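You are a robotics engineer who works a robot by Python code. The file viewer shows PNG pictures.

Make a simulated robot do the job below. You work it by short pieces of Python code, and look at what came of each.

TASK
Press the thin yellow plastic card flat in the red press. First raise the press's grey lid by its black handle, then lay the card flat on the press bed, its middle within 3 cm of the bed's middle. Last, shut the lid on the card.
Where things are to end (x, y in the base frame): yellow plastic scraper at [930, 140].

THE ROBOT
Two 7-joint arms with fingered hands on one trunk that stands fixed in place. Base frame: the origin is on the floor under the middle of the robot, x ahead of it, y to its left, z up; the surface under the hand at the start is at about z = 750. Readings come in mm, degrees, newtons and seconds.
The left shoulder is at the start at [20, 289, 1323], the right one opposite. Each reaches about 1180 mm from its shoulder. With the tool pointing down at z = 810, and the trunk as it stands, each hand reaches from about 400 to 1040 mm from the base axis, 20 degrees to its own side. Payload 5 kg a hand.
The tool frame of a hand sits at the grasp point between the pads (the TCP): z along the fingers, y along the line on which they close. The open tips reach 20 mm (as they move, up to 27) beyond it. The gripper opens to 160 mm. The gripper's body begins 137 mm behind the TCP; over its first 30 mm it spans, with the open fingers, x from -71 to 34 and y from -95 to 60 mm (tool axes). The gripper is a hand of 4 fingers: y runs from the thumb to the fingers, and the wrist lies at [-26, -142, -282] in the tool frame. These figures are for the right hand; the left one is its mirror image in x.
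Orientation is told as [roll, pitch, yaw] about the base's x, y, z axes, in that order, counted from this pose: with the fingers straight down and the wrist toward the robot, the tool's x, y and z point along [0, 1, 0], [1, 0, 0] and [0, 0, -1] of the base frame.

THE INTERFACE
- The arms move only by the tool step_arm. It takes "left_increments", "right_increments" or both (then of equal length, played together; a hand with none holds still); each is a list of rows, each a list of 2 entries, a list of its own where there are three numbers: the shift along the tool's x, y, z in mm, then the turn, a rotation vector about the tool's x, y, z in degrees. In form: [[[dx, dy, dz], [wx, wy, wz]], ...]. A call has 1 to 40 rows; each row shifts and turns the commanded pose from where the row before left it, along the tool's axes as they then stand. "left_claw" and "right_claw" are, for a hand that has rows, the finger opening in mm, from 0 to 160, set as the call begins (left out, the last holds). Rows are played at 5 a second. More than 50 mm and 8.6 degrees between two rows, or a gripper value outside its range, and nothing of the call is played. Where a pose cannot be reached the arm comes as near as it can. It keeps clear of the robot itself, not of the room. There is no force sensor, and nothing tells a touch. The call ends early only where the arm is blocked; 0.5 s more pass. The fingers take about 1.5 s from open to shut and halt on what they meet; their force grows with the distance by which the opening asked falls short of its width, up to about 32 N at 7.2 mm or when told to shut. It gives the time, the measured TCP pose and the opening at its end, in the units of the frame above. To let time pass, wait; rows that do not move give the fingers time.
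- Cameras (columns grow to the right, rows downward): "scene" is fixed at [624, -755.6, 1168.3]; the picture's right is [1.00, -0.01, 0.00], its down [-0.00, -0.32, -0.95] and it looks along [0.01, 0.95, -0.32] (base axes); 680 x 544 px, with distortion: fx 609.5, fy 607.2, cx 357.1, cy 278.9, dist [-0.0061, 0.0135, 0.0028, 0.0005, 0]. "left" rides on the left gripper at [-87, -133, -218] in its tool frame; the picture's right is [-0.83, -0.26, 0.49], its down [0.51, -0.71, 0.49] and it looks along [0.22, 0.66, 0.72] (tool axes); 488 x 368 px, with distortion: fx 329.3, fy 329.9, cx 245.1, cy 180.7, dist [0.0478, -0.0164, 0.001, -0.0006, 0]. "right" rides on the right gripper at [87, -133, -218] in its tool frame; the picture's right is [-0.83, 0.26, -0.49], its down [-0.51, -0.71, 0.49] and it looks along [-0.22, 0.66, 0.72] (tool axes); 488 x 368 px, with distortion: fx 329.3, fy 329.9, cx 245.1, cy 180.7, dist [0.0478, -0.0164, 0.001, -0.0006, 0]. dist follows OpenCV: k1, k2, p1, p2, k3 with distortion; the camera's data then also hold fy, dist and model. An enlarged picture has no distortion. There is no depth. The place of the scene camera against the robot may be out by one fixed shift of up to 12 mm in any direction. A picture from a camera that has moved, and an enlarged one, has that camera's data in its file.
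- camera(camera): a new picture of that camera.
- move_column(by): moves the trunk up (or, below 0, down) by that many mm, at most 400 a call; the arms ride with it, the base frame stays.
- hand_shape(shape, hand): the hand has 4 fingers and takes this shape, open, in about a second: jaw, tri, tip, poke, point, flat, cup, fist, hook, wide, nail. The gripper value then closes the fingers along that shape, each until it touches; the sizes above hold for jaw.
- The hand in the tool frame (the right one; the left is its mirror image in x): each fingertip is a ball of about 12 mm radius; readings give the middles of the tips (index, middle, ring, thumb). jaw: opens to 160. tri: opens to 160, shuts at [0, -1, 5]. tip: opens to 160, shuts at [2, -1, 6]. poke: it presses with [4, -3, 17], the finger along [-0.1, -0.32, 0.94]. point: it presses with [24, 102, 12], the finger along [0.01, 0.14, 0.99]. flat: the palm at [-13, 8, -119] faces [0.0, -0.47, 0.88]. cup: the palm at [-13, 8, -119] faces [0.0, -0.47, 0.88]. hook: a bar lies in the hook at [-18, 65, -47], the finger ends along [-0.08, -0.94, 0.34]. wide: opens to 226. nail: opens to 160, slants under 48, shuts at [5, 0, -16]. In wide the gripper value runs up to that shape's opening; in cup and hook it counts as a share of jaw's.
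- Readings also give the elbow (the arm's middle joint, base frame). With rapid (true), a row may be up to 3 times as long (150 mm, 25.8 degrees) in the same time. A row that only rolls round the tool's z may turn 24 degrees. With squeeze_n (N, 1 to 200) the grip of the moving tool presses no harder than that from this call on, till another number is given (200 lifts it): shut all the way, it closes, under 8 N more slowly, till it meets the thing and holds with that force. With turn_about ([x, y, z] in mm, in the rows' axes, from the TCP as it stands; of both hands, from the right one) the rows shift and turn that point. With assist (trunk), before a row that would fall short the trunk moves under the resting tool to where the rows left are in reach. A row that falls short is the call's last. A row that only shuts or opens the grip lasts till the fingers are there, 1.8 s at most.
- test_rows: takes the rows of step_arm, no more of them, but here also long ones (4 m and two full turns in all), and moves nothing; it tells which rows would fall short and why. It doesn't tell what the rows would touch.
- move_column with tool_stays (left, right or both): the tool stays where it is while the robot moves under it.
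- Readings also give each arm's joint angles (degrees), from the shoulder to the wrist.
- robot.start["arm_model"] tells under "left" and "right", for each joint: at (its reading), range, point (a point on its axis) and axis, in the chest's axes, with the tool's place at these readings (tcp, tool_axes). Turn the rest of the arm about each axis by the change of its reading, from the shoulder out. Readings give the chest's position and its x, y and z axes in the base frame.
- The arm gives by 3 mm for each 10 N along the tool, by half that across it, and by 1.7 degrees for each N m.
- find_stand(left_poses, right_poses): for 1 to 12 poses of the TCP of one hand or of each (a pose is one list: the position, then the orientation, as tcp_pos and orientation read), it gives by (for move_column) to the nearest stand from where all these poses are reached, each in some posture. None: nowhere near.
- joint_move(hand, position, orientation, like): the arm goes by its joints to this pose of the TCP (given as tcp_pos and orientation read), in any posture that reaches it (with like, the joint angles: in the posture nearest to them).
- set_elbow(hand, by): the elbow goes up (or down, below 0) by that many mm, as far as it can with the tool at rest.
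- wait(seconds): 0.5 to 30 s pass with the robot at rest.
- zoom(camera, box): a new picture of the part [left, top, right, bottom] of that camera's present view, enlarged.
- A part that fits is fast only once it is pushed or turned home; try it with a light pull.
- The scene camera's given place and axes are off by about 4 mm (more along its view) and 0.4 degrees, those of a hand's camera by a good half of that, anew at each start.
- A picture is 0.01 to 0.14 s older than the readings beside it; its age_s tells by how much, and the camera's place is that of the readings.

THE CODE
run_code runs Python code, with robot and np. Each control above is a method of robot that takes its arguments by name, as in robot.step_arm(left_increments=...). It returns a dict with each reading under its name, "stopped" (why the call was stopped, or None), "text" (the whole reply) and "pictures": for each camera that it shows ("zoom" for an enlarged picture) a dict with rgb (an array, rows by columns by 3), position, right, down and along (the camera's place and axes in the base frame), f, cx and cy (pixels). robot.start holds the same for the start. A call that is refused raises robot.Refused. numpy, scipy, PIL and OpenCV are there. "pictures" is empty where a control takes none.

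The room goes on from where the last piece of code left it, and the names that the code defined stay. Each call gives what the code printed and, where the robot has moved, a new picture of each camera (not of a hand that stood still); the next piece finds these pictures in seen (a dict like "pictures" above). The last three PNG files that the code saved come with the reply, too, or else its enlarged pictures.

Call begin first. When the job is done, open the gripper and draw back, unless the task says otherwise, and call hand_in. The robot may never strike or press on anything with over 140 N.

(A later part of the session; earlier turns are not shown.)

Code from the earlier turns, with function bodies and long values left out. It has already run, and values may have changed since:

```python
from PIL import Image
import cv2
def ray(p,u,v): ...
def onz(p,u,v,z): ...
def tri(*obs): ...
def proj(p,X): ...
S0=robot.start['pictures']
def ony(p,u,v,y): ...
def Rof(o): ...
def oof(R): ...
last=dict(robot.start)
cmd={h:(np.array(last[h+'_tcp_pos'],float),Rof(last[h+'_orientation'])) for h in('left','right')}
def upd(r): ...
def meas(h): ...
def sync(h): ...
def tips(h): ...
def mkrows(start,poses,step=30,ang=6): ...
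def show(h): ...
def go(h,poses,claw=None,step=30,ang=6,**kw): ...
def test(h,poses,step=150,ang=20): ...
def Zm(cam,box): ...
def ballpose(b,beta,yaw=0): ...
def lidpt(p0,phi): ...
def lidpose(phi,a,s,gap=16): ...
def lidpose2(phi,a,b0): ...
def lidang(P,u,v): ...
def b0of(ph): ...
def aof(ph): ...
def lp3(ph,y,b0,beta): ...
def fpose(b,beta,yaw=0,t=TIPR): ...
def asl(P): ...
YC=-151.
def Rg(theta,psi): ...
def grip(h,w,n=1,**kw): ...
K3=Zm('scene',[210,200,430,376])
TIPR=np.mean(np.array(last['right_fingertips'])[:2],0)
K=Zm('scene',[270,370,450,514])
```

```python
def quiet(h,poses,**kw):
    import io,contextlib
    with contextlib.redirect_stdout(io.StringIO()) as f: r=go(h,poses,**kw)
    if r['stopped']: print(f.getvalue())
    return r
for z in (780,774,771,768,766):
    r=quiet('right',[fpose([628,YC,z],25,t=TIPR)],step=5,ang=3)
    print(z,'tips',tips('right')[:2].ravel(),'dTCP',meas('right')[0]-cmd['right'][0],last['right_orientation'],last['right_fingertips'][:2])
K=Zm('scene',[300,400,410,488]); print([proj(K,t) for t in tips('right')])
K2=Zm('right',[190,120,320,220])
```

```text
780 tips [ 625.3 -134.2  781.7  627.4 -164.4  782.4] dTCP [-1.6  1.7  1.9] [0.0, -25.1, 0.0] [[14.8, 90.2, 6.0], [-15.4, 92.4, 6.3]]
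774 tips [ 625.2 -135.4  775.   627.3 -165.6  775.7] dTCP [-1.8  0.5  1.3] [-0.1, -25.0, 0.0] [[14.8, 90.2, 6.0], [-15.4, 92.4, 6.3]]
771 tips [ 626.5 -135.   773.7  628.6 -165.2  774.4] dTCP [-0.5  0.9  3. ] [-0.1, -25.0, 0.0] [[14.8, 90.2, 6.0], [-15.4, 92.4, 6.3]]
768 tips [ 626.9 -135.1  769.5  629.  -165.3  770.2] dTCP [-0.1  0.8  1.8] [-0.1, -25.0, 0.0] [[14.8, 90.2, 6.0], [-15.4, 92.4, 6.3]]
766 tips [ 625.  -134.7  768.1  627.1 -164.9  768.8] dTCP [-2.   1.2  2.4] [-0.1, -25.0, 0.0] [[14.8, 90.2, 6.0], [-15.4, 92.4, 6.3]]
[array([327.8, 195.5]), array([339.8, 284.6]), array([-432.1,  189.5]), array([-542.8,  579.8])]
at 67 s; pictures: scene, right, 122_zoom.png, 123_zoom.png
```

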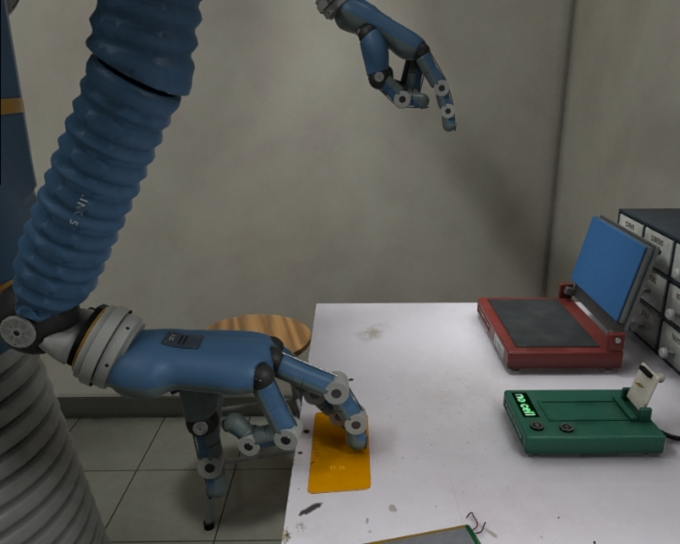

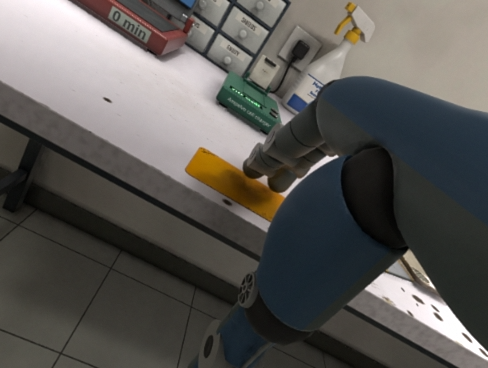

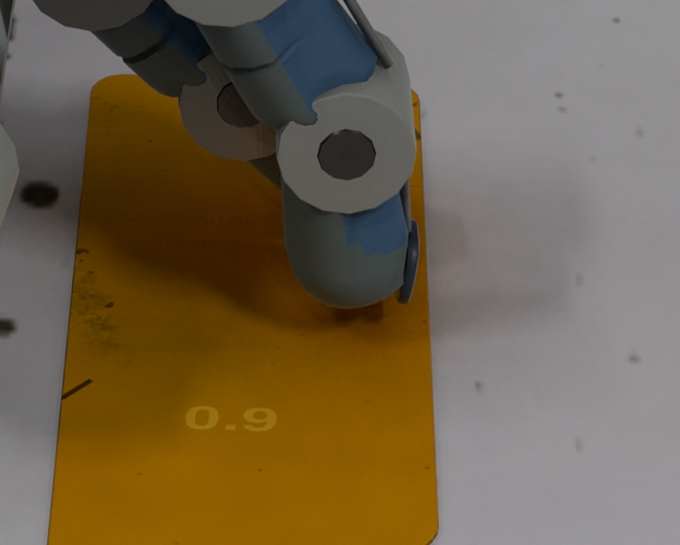

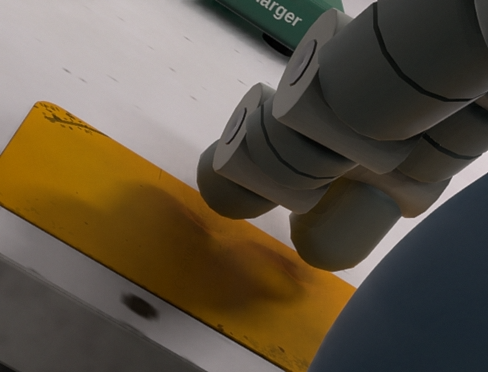

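```python
for z in (764,762,760,758):
    r=quiet('right',[fpose([628,YC,z],25,t=TIPR)],step=5,ang=3)
    print(z,'tips',tips('right')[:2].ravel(),'dTCP',meas('right')[0]-cmd['right'][0],last['right_orientation'],last['right_fingertips'][:2])
K=Zm('scene',[300,400,410,488]); print([proj(K,t) for t in tips('right')])
K2=Zm('right',[190,120,320,220])
```

```text
764 tips [ 626.2 -135.3  765.5  628.3 -165.5  766.2] dTCP [-0.8  0.6  1.8] [-0.1, -25.0, 0.0] [[14.8, 90.2, 6.0], [-15.4, 92.4, 6.3]]
762 tips [ 626.2 -134.1  765.1  628.3 -164.3  765.8] dTCP [-0.8  1.8  3.4] [-0.1, -25.0, 0.0] [[14.8, 90.2, 6.0], [-15.4, 92.4, 6.3]]
760 tips [ 625.5 -134.9  762.2  627.6 -165.1  762.9] dTCP [-1.5  1.   2.5] [-0.1, -25.0, 0.0] [[14.8, 90.2, 6.0], [-15.4, 92.4, 6.3]]
758 tips [ 626.4 -134.6  763.   627.8 -164.2  762.8] dTCP [-1.1  1.   3.8] [0.0, -25.2, 0.0] [[15.1, 91.3, 5.2], [-14.5, 92.5, 5.9]]
[array([335.4, 218.3]), array([343.8, 310.1]), array([-425.9,  225.1]), array([-534.8,  610.3])]
at 72 s; pictures: scene, right, 129_zoom.png, 130_zoom.png
```

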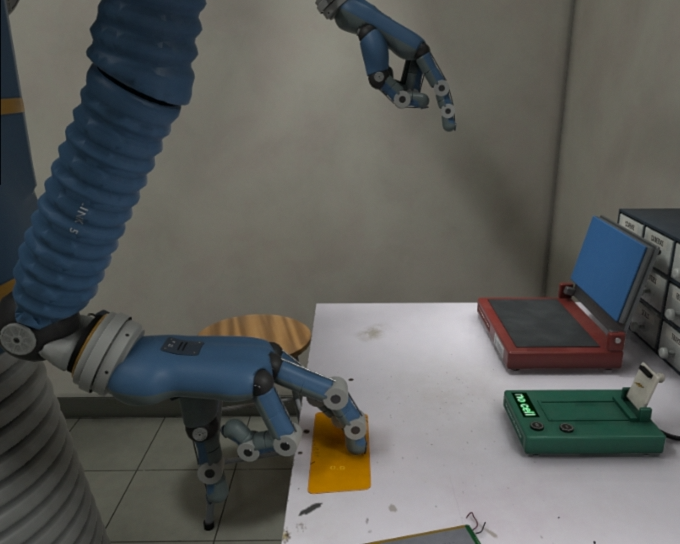

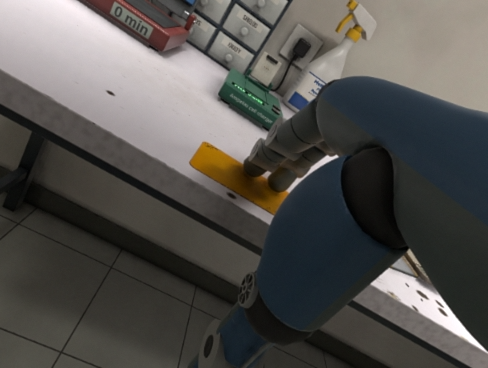

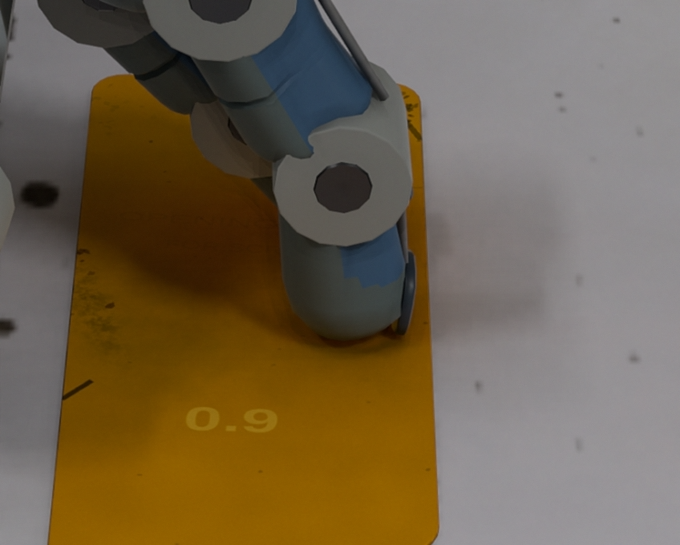

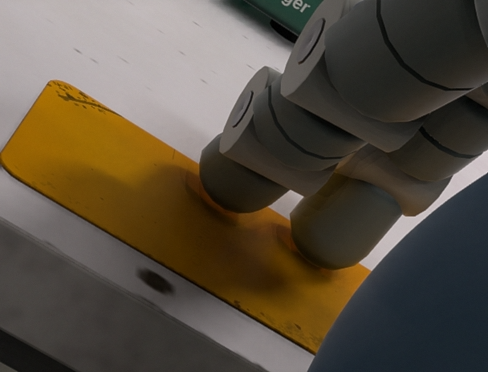

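```python
r=quiet('right',[fpose([628,YC,756],25,t=TIPR),fpose([608,YC,756],25,t=TIPR)],step=3,ang=3)
print('tips',tips('right')[:2].ravel(),'dTCP',meas('right')[0]-cmd['right'][0],last['right_orientation'],last['right_fingertips'][:2])
K=Zm('scene',[260,380,460,540]); print([proj(K,t) for t in tips('right')])
```

```text
tips [ 607.9 -135.4  762.4  609.3 -165.   762.2] dTCP [0.7 0.2 4.3] [0.1, -25.8, 0.0] [[15.1, 91.3, 5.2], [-14.5, 92.5, 5.9]]
[array([266.8, 191.6]), array([269.2, 242.3]), array([-159.,  200.]), array([-208.8,  411.5])]
at 75 s; pictures: scene, right, 133_zoom.png
```

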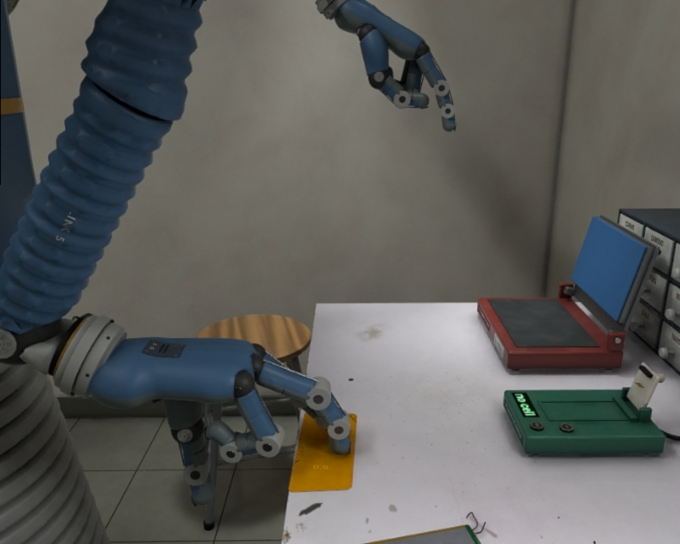

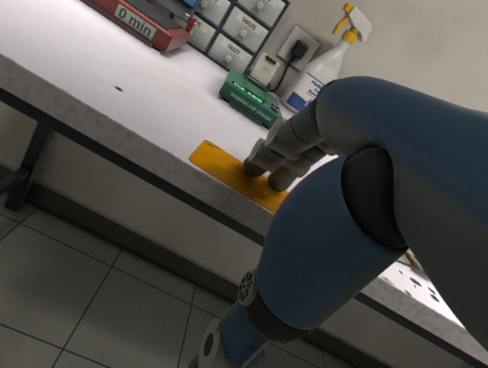

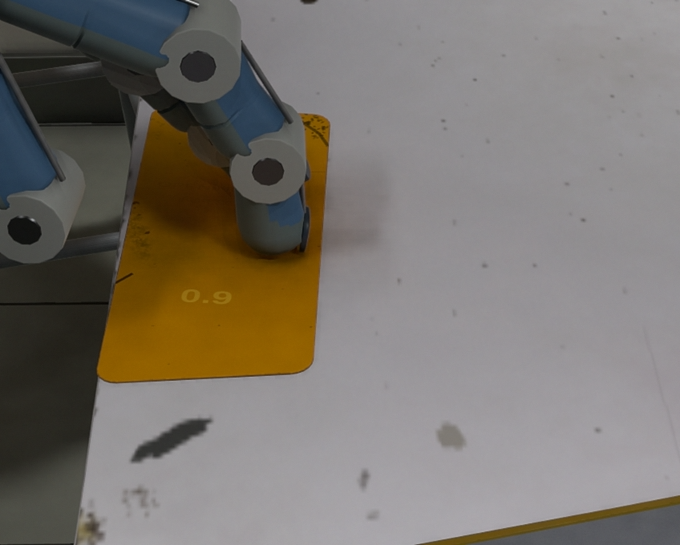

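```python
r=quiet('right',[fpose([588,YC,756.5],25,yaw=3,t=TIPR)],step=3,ang=3)
print('tips',tips('right')[:2].ravel(),'dTCP',meas('right')[0]-cmd['right'][0],last['right_orientation'],last['right_fingertips'][:2]); show('right')
K=Zm('scene',[230,380,430,540]); print([proj(K,t) for t in tips('right')])
K2=Zm('right',[160,110,320,230])
```

```text
tips [ 580.  -133.   761.6  589.6 -163.8  765. ] dTCP [0.6 3.  7.3] [0.1, -26.5, 3.0] [[15.2, 83.1, 7.0], [-16.1, 91.8, 7.5]]
right t 77.0 pos [503.4, -152.2, 730.8] ori [0.1, -26.5, 3.0] open 157.4 | cmd [ 502.8 -155.2  723.5] [ -0. -25.   3.] | stopped None
   joints [88.4, -10.0, 7.4, 123.2, 9.5, 99.2, -2.3] elbow [459.8, -202.9, 1276.3]
[array([288.8, 189.9]), array([312.4, 233.3]), array([-120. ,  199.9]), array([-167. ,  417.4])]
at 77 s; pictures: scene, right, 136_zoom.png, 137_zoom.png
```

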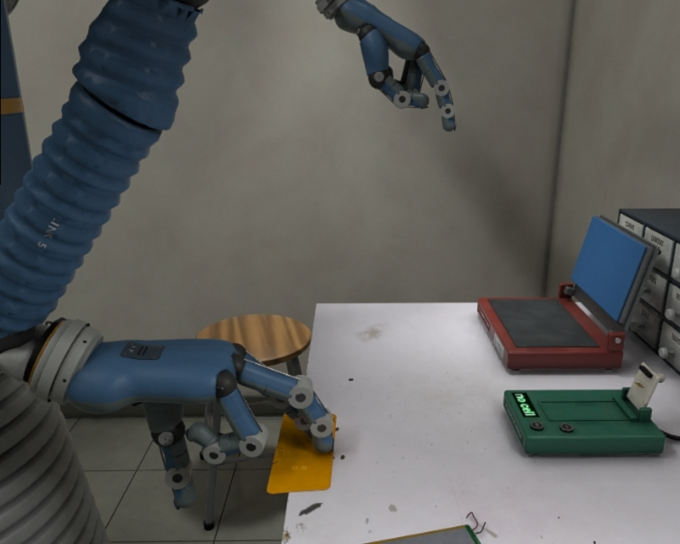

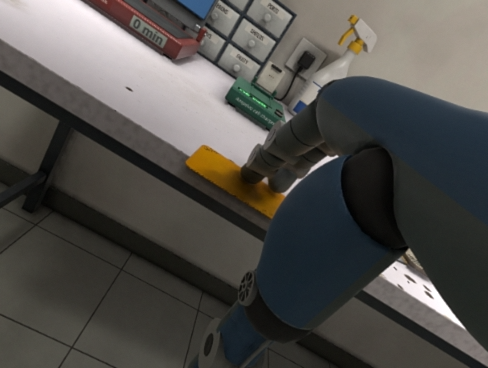

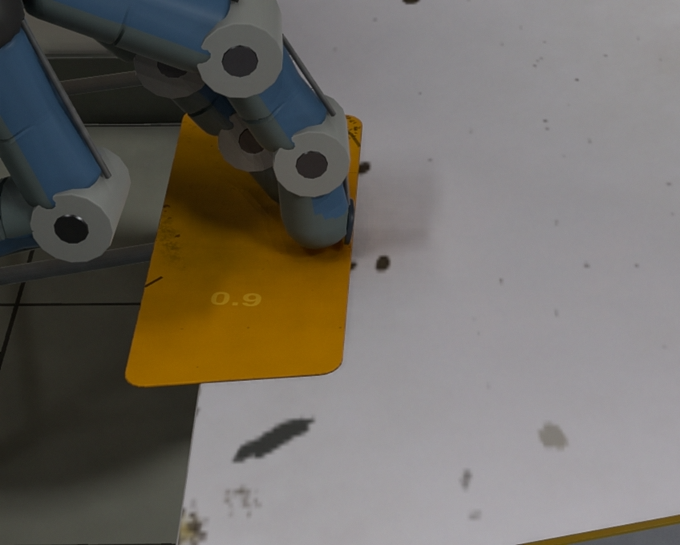

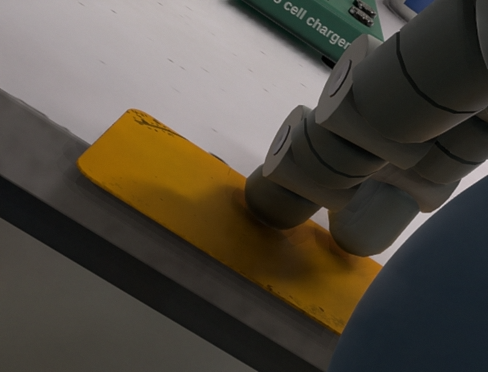

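```python
zs=756
cs=[onz(K,u,v,zs+1)[:2] for u,v in [(185,113),(363,117),(342,374),(123,387)]]
print('card',cs,'centre',np.mean(cs,0)); print('edge',onz(K,199,386,zs),onz(K,180,544,zs))
print('right cam card',[onz(K2,u,v,751)[:2] for u,v in [(74,165),(131,106),(340,333),(382,266)]],'edge',onz(K2,0,90,750),onz(K2,88,147,750))
```

```text
card [array([537.7, -74.5]), array([604.5, -78. ]), array([ 601.3, -225.7]), array([ 535.2, -231.2])] centre [ 569.7 -152.3]
edge [ 558.  -229.6  756. ] [ 559.2 -295.7  756. ]
right cam card [array([534. , -74.2]), array([597.6, -79. ]), array([ 531.9, -161. ]), array([ 597.4, -179.8])] edge [553.3 -45.7 750. ] [551.9 -74.7 750. ]
at 77 s; pictures: none, as the robot has not moved
```

```python
r=quiet('right',[fpose([584,YC,757.5],25,yaw=3,t=TIPR)],step=2,ang=3)
print('tips',tips('right')[:2].ravel(),last['right_fingertips'][:2])
Ka=Zm('scene',[230,380,430,540])
r=quiet('right',[fpose([584.5,YC,766],25,yaw=3,t=TIPR),fpose([586,YC,790],25,yaw=3,t=TIPR)],step=3,ang=3)
print('tips',tips('right')[:2].ravel(),last['right_fingertips'][:2])
K=Zm('scene',[230,380,430,540])
```

```text
tips [ 576.4 -135.6  761.2  585.9 -165.6  765.1] [[14.3, 83.0, 7.5], [-16.1, 91.8, 7.5]]
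tips [ 583.5 -134.7  792.3  586.8 -166.5  790.4] [[15.8, 91.1, 5.1], [-16.1, 91.8, 7.5]]
at 81 s; pictures: scene, right, 140_zoom.png, 142_zoom.png
```

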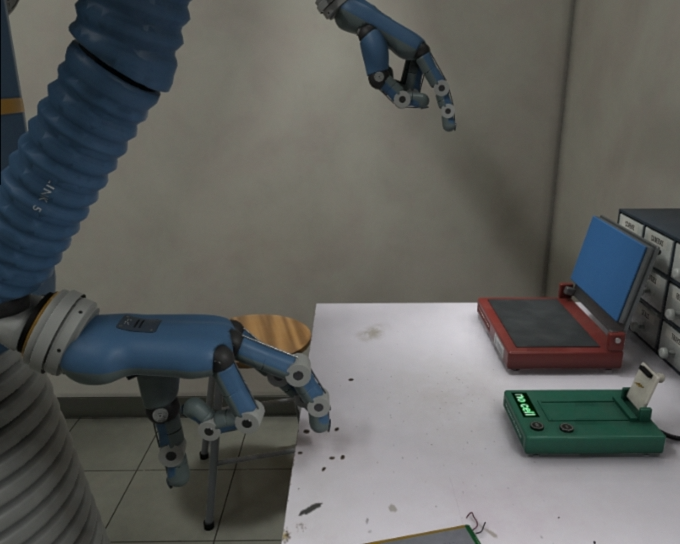

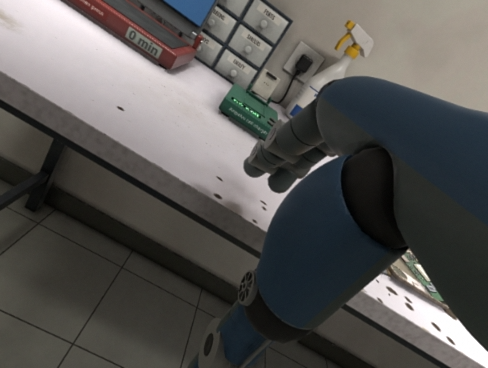

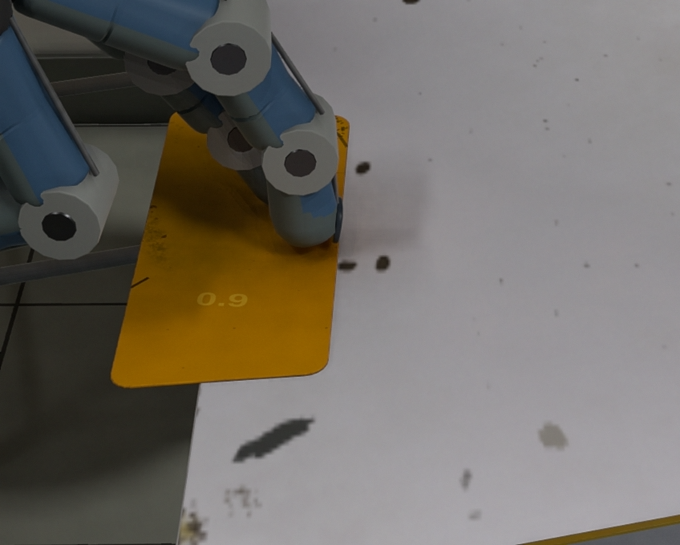

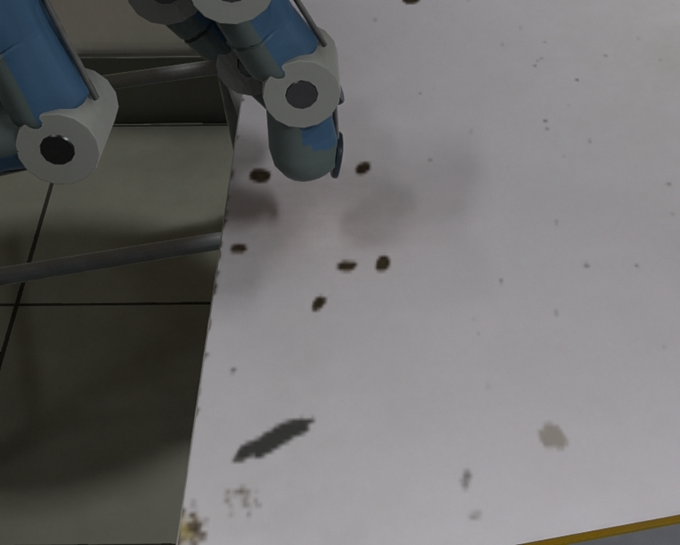

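```python
r=go('right',[fpose([590,YC,860],25,t=TIPR),([520,-180,900],[0,0,0])],step=20)
test('right',[([480,-180,900],[0,25,0])])
r=go('right',[([480,-180,900],[0,25,0])],step=20)
```

```text
right t 83.5 pos [518.4, -178.5, 902.8] ori [0.0, 0.1, -0.2] open 158.0 | cmd [ 520. -180.  900.] [0. 0. 0.] | stopped None
   joints [131.4, 1.0, 14.5, 136.9, 21.0, 44.6, -15.1] elbow [380.3, -286.3, 1594.5]
every row is in reach
right fingertips at the last pose, as now bent (base frame): [[560.0, -164.0, 859.0], [559.0, -195.0, 857.0], [505.0, -224.0, 984.0], [393.0, -178.0, 938.0]]
right t 85.2 pos [480.4, -178.5, 902.9] ori [0.0, 25.2, -0.2] open 158.0 | cmd [ 480. -180.  900.] [ 0. 25.  0.] | stopped None
   joints [136.6, -8.8, 6.7, 124.8, 31.8, 1.0, -20.6] elbow [347.2, -217.1, 1621.1]
at 85 s; pictures: scene, right
```

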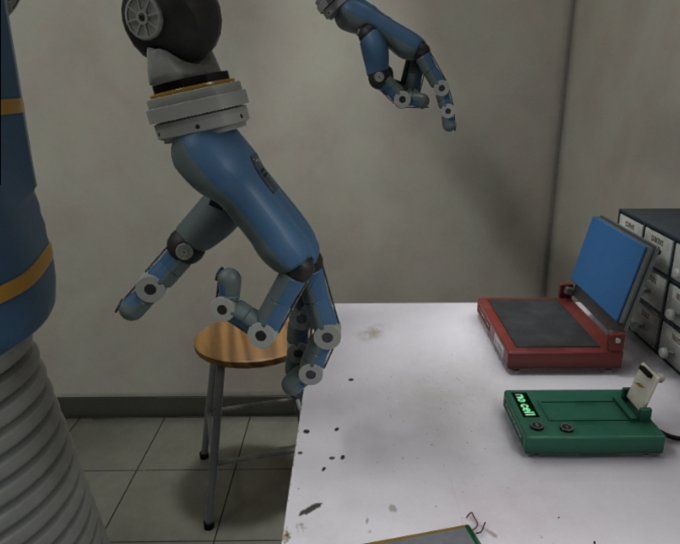

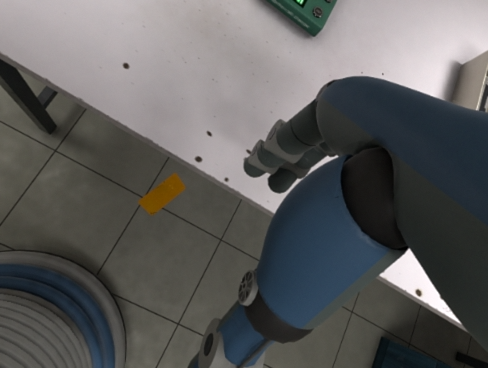

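```python
P=seen['right']; print(P['position'])
for u,v in [(162,193),(139,203),(175,173),(186,188),(151,214)]: print(onz(P,u,v,1))
print('base rim',[onz(P,u,v,30) for u,v in [(20,250),(98,277),(127,340)]],'leg',onz(P,52,131,0), 'box',onz(P,381,338,0))
Fz=Zm('right',[112,155,212,230])
c=onz(P,162,193,1)
for h in ('right','left'):
  for o in ([0,0,0],[0,20,0],[0,35,0],[0,-20,0],[0,0,60],[0,0,-60],[0,0,90],[0,0,-90]):
    print(h,o,robot.find_stand(**{h+'_poses':[[c[0],c[1],15]+o]})['text'])
```

```text
[ 452.2  -92.3 1154.6]
[ 613.5 -123.5    1. ]
[548.  -75.9   1. ]
[ 696.2 -126.9    1. ]
[ 669.3 -185.6    1. ]
[ 534.7 -127.6    1. ]
base rim [array([277.7, 133.3,  30. ]), array([297.6, -87.6,  30. ]), array([ 175.5, -256.3,   30. ])] leg [618.4 261.9   0. ] box [  535.8 -1152.      0. ]
right [0, 0, 0] by: None
right [0, 20, 0] by: None
right [0, 35, 0] by: None
right [0, -20, 0] by: None
right [0, 0, 60] by: None
right [0, 0, -60] by: None
right [0, 0, 90] by: None
right [0, 0, -90] by: None
left [0, 0, 0] by: None
left [0, 20, 0] by: None
left [0, 35, 0] by: None
left [0, -20, 0] by: None
left [0, 0, 60] by: None
left [0, 0, -60] by: None
left [0, 0, 90] by: None
left [0, 0, -90] by: None
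at 85 s; pictures: scene, 148_zoom.png
```

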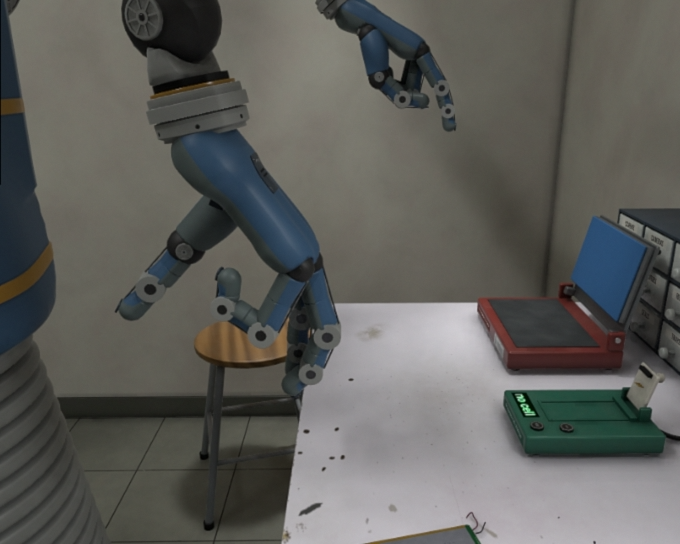

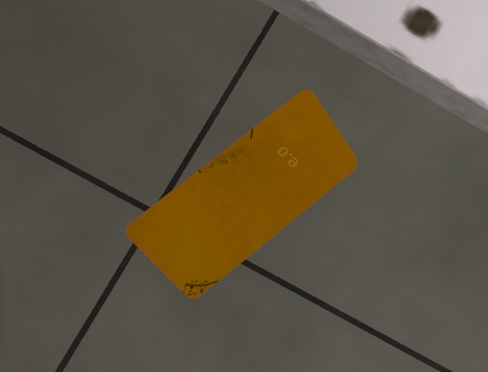

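```python
for pos in ([550,-105],[500,-200],[450,-200],[400,-250],[350,-350],[430,-100],[430,0]):
    print(pos,[ (o,robot.find_stand(right_poses=[pos+[15]+o])['text']) for o in ([0,0,0],[0,15,0],[0,-20,0])])
go('right',[([560,-180,930],[0,10,0]),([625,-250,1000],[0,0,0])],step=25)
upd(robot.hand_shape(shape='nail',hand='right')); sync('right')
ims=[]
for w in (100,80,67,48,30,10):
    grip('right',w); upd(robot.wait(seconds=0.5)); print(w,last['right_fingertips'],last['right_opening'])
    c=proj(S0['scene'],meas('right')[0])
    Q=Zm('scene',[c[0]-95,c[1]-115,c[0]+95,c[1]+37]); im=Q['rgb'].copy()
    for t in tips('right')[[0,3]]:
        q=proj(Q,t); cv2.circle(im,(int(q[0]),int(q[1])),3,(255,0,0),-1)
    cv2.putText(im,str(w),(10,30),0,1,(255,255,0),2); ims.append(im)
Image.fromarray(np.vstack([np.hstack(ims[:2]),np.hstack(ims[2:4]),np.hstack(ims[4:])])).save('nail.png')
```

```text
[550, -105] [([0, 0, 0], 'by: None'), ([0, 15, 0], 'by: None'), ([0, -20, 0], 'by: None')]
[500, -200] [([0, 0, 0], 'by: -300.0'), ([0, 15, 0], 'by: -300.0'), ([0, -20, 0], 'by: None')]
[450, -200] [([0, 0, 0], 'by: -300.0'), ([0, 15, 0], 'by: -300.0'), ([0, -20, 0], 'by: None')]
[400, -250] [([0, 0, 0], 'by: None'), ([0, 15, 0], 'by: -300.0'), ([0, -20, 0], 'by: None')]
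[350, -350] [([0, 0, 0], 'by: -300.0'), ([0, 15, 0], 'by: -300.0'), ([0, -20, 0], 'by: None')]
[430, -100] [([0, 0, 0], 'by: None'), ([0, 15, 0], 'by: -300.0'), ([0, -20, 0], 'by: None')]
[430, 0] [([0, 0, 0], 'by: None'), ([0, 15, 0], 'by: None'), ([0, -20, 0], 'by: None')]
right t 87.6 pos [621.7, -246.1, 1000.9] ori [0.1, -0.1, 0.1] open 158.0 | cmd [ 625. -250. 1000.] [0. 0. 0.] | stopped None
   joints [144.0, 7.0, 6.3, 126.3, 22.5, 21.2, -25.9] elbow [310.0, -338.0, 1665.9]
t 90.4 open 97.9 [[-0.4, 61.0, 6.9], [-16.2, -4.5, -74.0], [-45.0, -11.0, -87.3], [-0.4, -63.5, 5.3]] pos [621.5, -246.0, 1000.8] None
100 [[-0.1, 62.3, 5.9], [-16.2, -4.5, -74.0], [-45.0, -11.0, -87.3], [-0.4, -63.5, 5.3]] 98.9
t 92.4 open 78.4 [[-0.6, 52.3, 6.0], [-16.2, -4.5, -74.0], [-45.0, -11.0, -87.3], [0.0, -53.8, 5.5]] pos [621.5, -246.0, 1000.8] None
80 [[-0.6, 52.3, 6.0], [-16.2, -4.5, -74.0], [-45.0, -11.0, -87.3], [0.0, -53.8, 5.5]] 78.8
t 94.2 open 69.3 [[0.0, 43.9, 2.1], [-16.2, -5.3, -74.2], [-45.0, -11.0, -87.3], [-1.4, -46.4, 1.7]] pos [621.5, -246.0, 1000.8] None
67 [[0.5, 45.1, 1.8], [-16.2, -5.3, -74.2], [-45.0, -11.0, -87.3], [0.4, -47.0, 1.4]] 68.7
t 96.1 open 48.0 [[4.1, 36.7, -15.1], [-16.2, -5.3, -74.2], [-45.0, -11.0, -87.3], [3.6, -36.7, -17.0]] pos [621.5, -246.1, 1000.8] None
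48 [[4.1, 36.7, -15.1], [-16.2, -5.3, -74.2], [-45.0, -11.0, -87.3], [3.6, -36.7, -17.0]] 48.1
t 98.1 open 26.8 [[5.1, 26.6, -15.0], [-16.2, -5.3, -74.2], [-45.0, -11.0, -87.3], [3.4, -28.4, -15.9]] pos [621.5, -246.1, 1000.8] None
30 [[5.2, 27.2, -14.8], [-16.2, -5.3, -74.2], [-45.0, -11.0, -87.3], [3.0, -29.0, -17.2]] 29.7
t 100.1 open 9.4 [[6.9, 15.1, -16.5], [-16.7, -6.3, -74.7], [-45.1, -11.4, -87.3], [4.3, -17.7, -18.3]] pos [621.5, -246.0, 1000.8] None
10 [[5.6, 17.9, -14.3], [-14.4, -5.9, -74.8], [-45.3, -11.4, -87.2], [3.4, -17.6, -18.0]] 8.9
at 101 s; pictures: scene, right, nail.png
```

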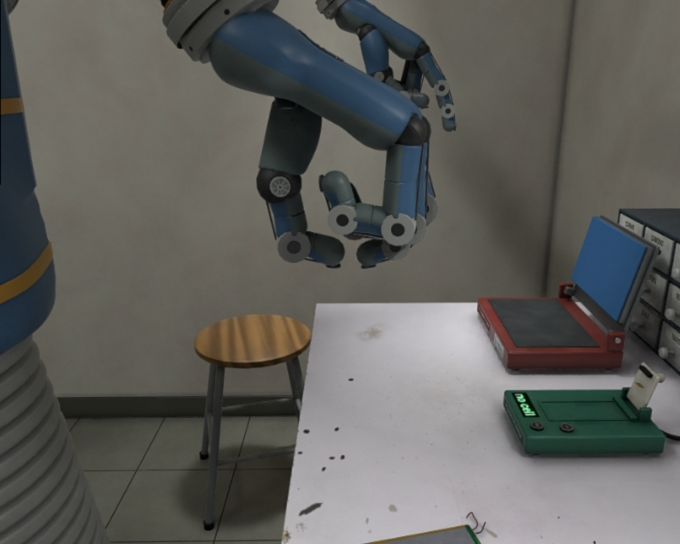

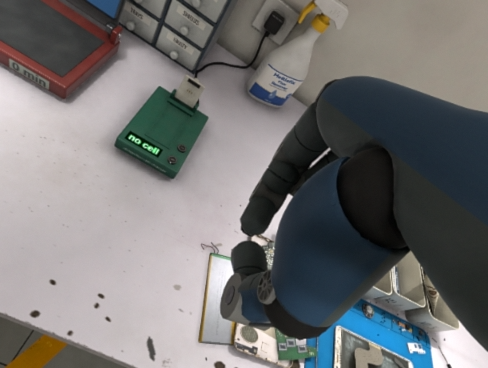

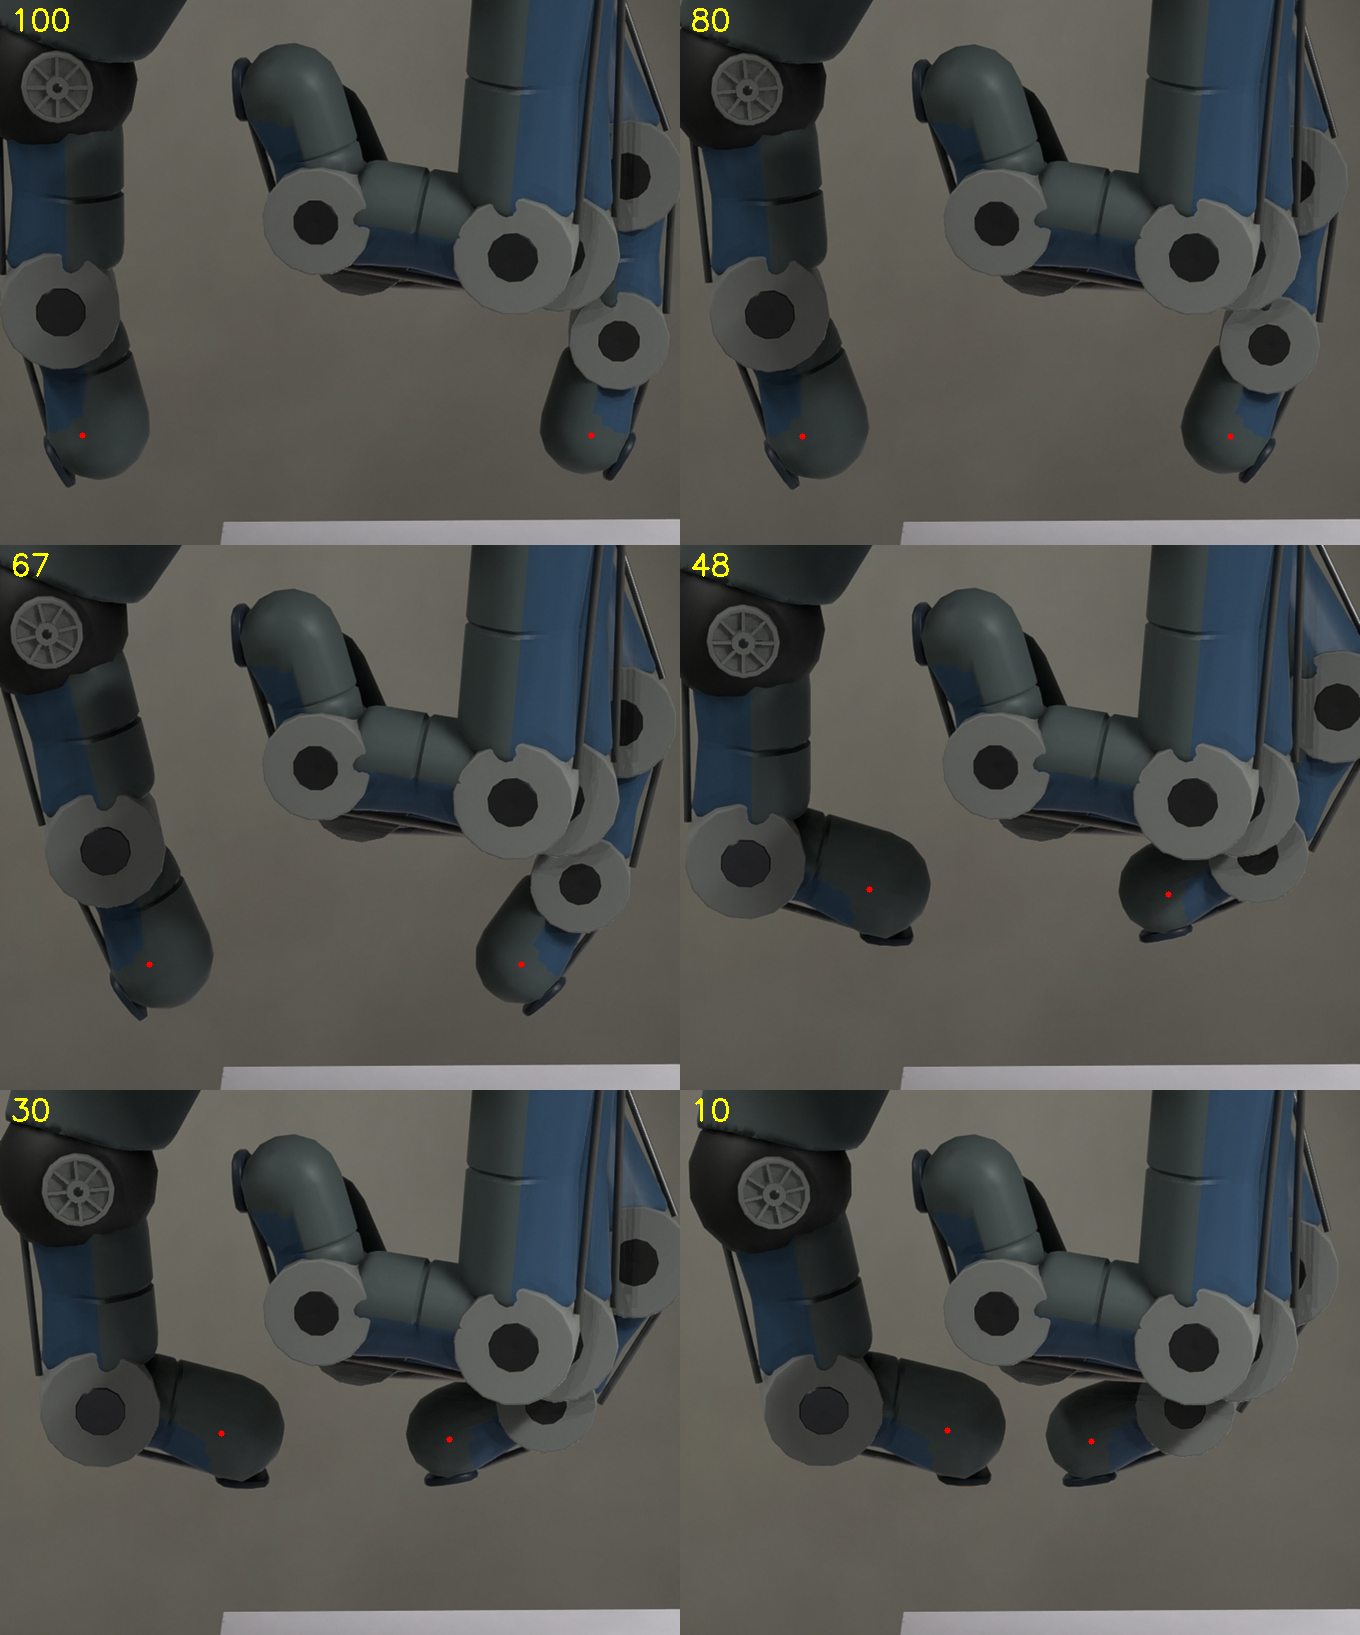

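```python
grip('right',75)
ims=[];NQ={}
for w in (64,60,57,54,51,48):
    grip('right',w); upd(robot.wait(seconds=0.7)); print(w,last['right_fingertips'],last['right_opening'])
    c=proj(S0['scene'],meas('right')[0])
    Q=Zm('scene',[c[0]-70,c[1]-70,c[0]+70,c[1]+42]); im=Q['rgb'].copy(); NQ[w]=(Q,meas('right'),np.array(last['right_fingertips']))
    for t in list(tips('right')[[0,3]])+[meas('right')[0]]:
        q=proj(Q,t); cv2.circle(im,(int(q[0]),int(q[1])),3,(255,0,0),-1)
    cv2.putText(im,str(w),(10,230),0,1,(255,255,0),2); ims.append(im[200:480])
Image.fromarray(np.vstack(ims)).save('nail2.png')
```

```text
t 101.9 open 75.1 [[-0.2, 50.0, 7.0], [-16.2, -6.5, -73.8], [-45.3, -11.4, -87.2], [0.3, -50.9, 4.2]] pos [621.5, -246.0, 1000.9] None
t 103.4 open 63.3 [[1.2, 40.5, -1.0], [-16.2, -5.6, -75.1], [-45.3, -11.2, -89.7], [0.8, -39.8, -3.1]] pos [621.5, -246.0, 1000.8] None
64 [[1.0, 44.2, -0.7], [-16.6, -5.9, -74.8], [-45.1, -11.7, -86.0], [0.6, -46.1, -2.7]] 63.8
t 104.8 open 60.7 [[2.3, 41.1, -4.0], [-16.6, -5.9, -74.8], [-45.5, -11.9, -87.3], [1.0, -42.8, -5.5]] pos [621.5, -246.0, 1000.8] None
60 [[2.3, 41.1, -4.0], [-16.7, -6.0, -73.7], [-45.5, -11.9, -87.3], [1.0, -42.8, -5.5]] 60.5
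t 106.1 open 57.2 [[2.1, 39.4, -6.6], [-15.5, -5.3, -73.1], [-45.5, -11.9, -87.3], [1.1, -42.4, -9.0]] pos [621.5, -246.0, 1000.8] None
57 [[1.6, 41.3, -7.6], [-15.5, -5.3, -73.1], [-44.6, -11.7, -86.4], [1.1, -42.4, -9.0]] 57.2
t 107.7 open 55.4 [[4.8, 31.6, -9.5], [-15.8, -7.2, -79.8], [-45.0, -11.3, -93.2], [2.8, -32.2, -11.5]] pos [621.5, -246.0, 1000.8] None
54 [[3.2, 39.3, -9.4], [-15.5, -6.2, -73.0], [-44.9, -10.7, -87.0], [2.8, -40.3, -13.0]] 53.3
t 109.0 open 50.6 [[2.5, 37.5, -12.4], [-15.0, -6.6, -73.6], [-44.9, -10.7, -87.0], [2.3, -38.9, -15.0]] pos [621.5, -246.0, 1000.9] None
51 [[2.5, 37.5, -12.4], [-15.9, -5.5, -73.3], [-45.7, -11.1, -86.6], [2.3, -38.9, -15.0]] 50.3
t 110.6 open 36.0 [[4.9, 30.8, -15.2], [-15.9, -5.8, -79.7], [-44.7, -10.7, -92.6], [4.1, -32.2, -17.4]] pos [621.5, -246.1, 1000.8] None
48 [[3.9, 37.0, -15.1], [-16.0, -6.3, -73.2], [-45.5, -10.9, -86.6], [3.0, -38.2, -17.4]] 48.5
at 111 s; pictures: scene, right, nail2.png
```

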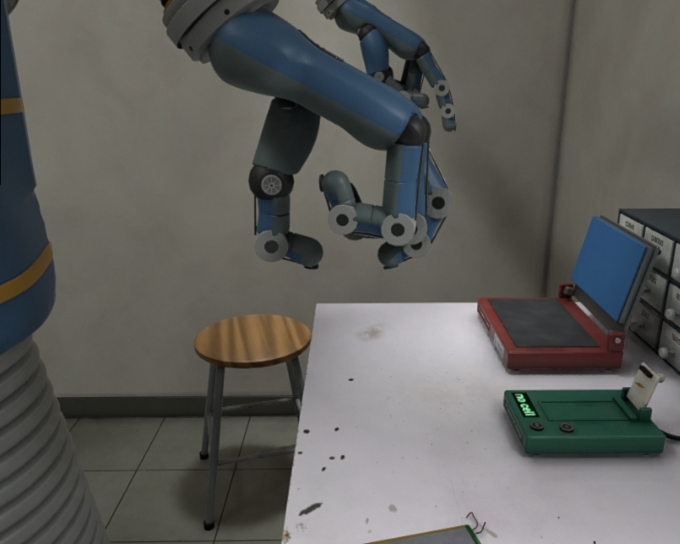

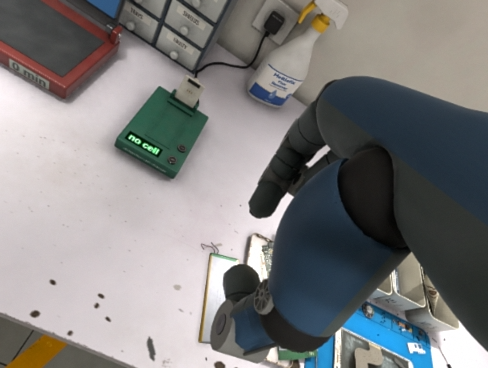

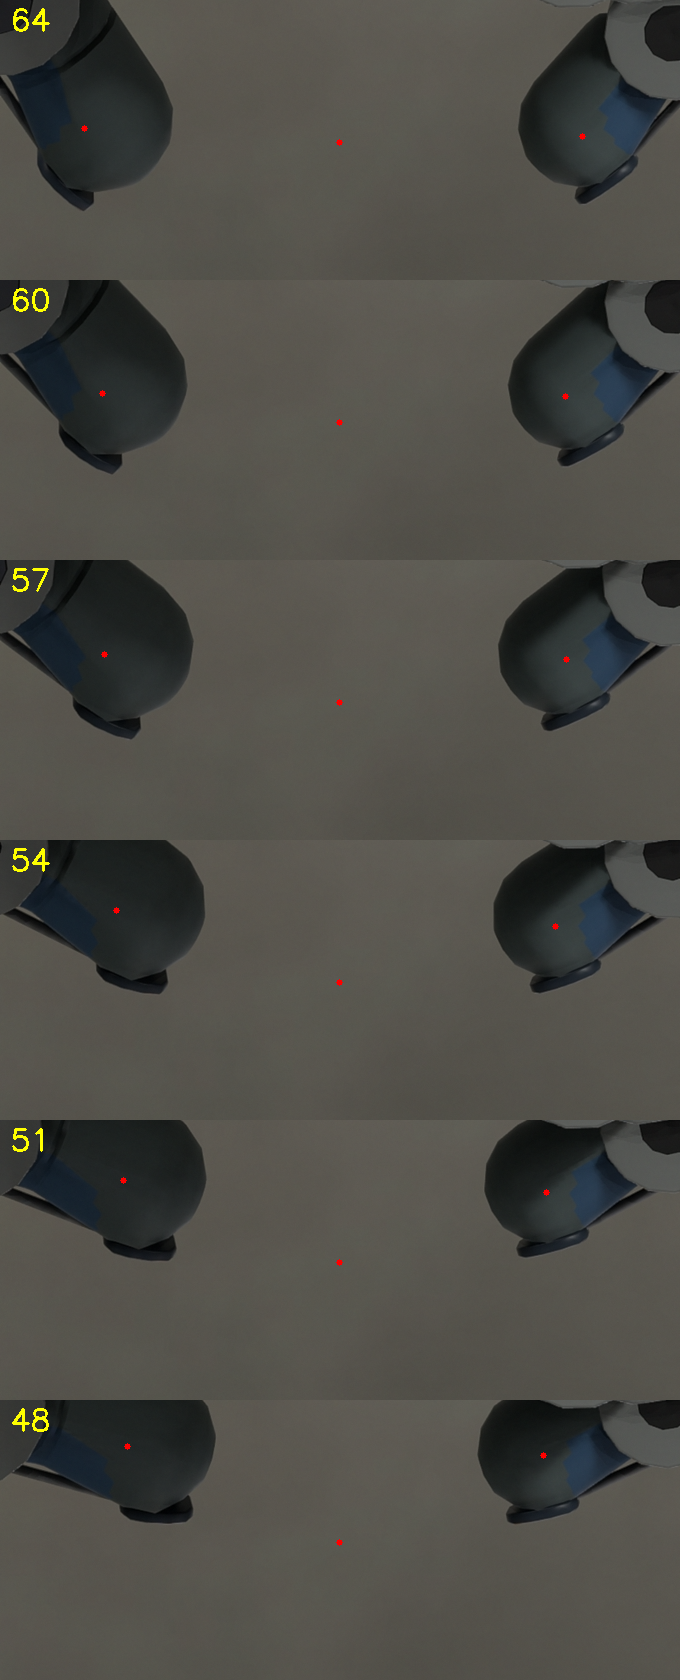

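```python
upd(robot.hand_shape(shape='point',hand='right')); sync('right'); sync('left')
test('left',[([720,370,1230],[0,-10,0])])
go('left',[([720,370,1230],[0,-10,0])])
test('right',[([520,-290,950],[0,10,0]),([400,-300,880],[0,20,0]),([390,-300,700],[0,15,0])])
go('right',[([520,-290,950],[0,10,0]),([400,-300,880],[0,20,0])],step=25)
go('right',[([390,-300,700],[0,15,0])],step=25)
print(last['right_fingertips'],last['trunk travel left (down, up)'])
```

```text
every row is in reach
left fingertips at the last pose, as now bent (base frame): [[818.0, 347.0, 1245.0], [693.0, 386.0, 1314.0], [687.0, 414.0, 1321.0], [759.0, 341.0, 1277.0]]
left t 115.3 pos [719.4, 368.1, 1229.2] ori [-0.2, -10.2, 0.1] open 153.4 | cmd [ 720.  370. 1230.] [  0. -10.   0.] | stopped None
   joints [162.3, 11.5, -5.7, 112.4, 10.7, -2.0, -23.4] elbow [185.6, 380.9, 1731.4]
every row is in reach
right fingertips at the last pose, as now bent (base frame): [[488.0, -278.0, 674.0], [403.0, -319.0, 790.0], [403.0, -347.0, 799.0], [450.0, -272.0, 728.0]]
right t 118.5 pos [402.6, -302.0, 880.6] ori [0.1, 19.8, 0.0] open 153.5 | cmd [ 400. -300.  880.] [ 0. 20.  0.] | stopped None
   joints [135.0, 14.8, -0.5, 140.0, 15.3, 24.1, -27.4] elbow [349.8, -404.0, 1607.2]
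right t 120.7 pos [390.4, -301.6, 698.7] ori [-0.1, 15.0, 0.1] open 153.5 | cmd [ 390. -300.  700.] [ 0. 15.  0.] | stopped None
   joints [103.8, 21.7, 6.5, 128.8, 4.5, 46.8, -25.5] elbow [433.3, -451.9, 1389.5]
[[24.3, 100.4, 0.0], [-16.7, -11.7, -89.3], [-44.8, -14.9, -99.1], [29.8, 48.1, -41.9]] [-325.0, 365.0]
at 121 s; pictures: scene, right, left
```

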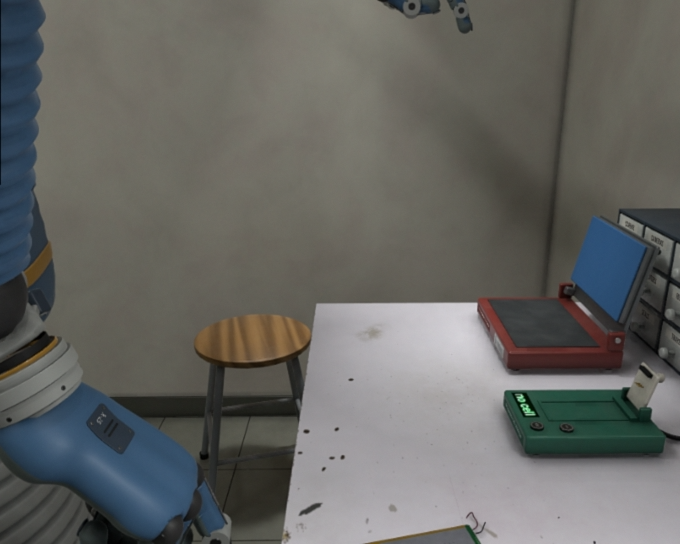

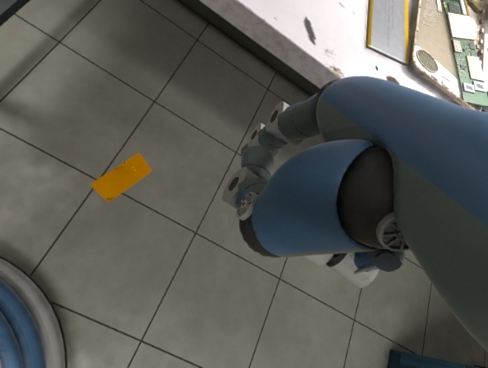

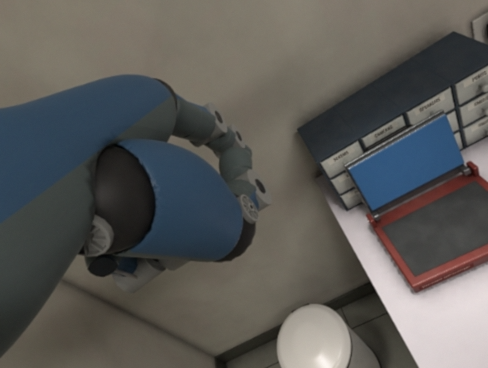

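```python
def column(by,**kw):
    r=upd(robot.move_column(by=by,**kw)); sync('left'); sync('right'); show('left'); show('right'); print(last['trunk travel left (down, up)'],last['chest position'],r['stopped']); return r
column(-160); column(-165)
P=robot.camera(camera='right')['pictures']['right']
c=proj(P,[613,-125,0]); print(c)
Fz=Zm('right',[max(0,c[0]-90),c[1]-68,max(0,c[0]-90)+180,c[1]+68])
```

```text
left t 123.4 pos [720.2, 368.6, 1069.1] ori [-0.2, -10.2, 0.1] open 153.4 | cmd [ 720.2  368.6 1069.1] [ -0.2 -10.2   0.1] | stopped None
   joints [162.2, 11.2, -5.9, 112.1, 18.5, -2.2, -31.0] elbow [190.2, 381.4, 1570.2]
right t 123.4 pos [391.6, -303.0, 537.8] ori [-0.1, 15.0, 0.1] open 153.5 | cmd [ 391.6 -303.   537.8] [-0.1 15.   0.1] | stopped None
   joints [103.9, 22.0, 6.7, 128.8, 4.6, 46.8, -25.9] elbow [430.2, -452.5, 1233.0]
[-165.0, 525.0] [7.1, 0.5, 1162.3] None
left t 126.1 pos [719.6, 367.8, 904.0] ori [-0.2, -10.2, 0.1] open 153.4 | cmd [719.6 367.8 904. ] [ -0.2 -10.2   0.1] | stopped None
   joints [162.0, 11.3, -5.7, 112.0, 15.2, -2.1, -27.7] elbow [186.1, 384.5, 1407.9]
right t 126.1 pos [389.6, -301.5, 374.6] ori [-0.1, 15.0, 0.1] open 153.5 | cmd [ 389.6 -301.5  374.6] [-0.1 15.   0.1] | stopped None
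   joints [103.9, 22.0, 6.8, 128.7, 4.8, 46.7, -26.0] elbow [432.3, -457.0, 1067.3]
[0.0, 690.0] [7.3, 0.6, 998.5] None
[136.3 127.7]
at 126 s; pictures: scene, right, left, 238_zoom.png
```

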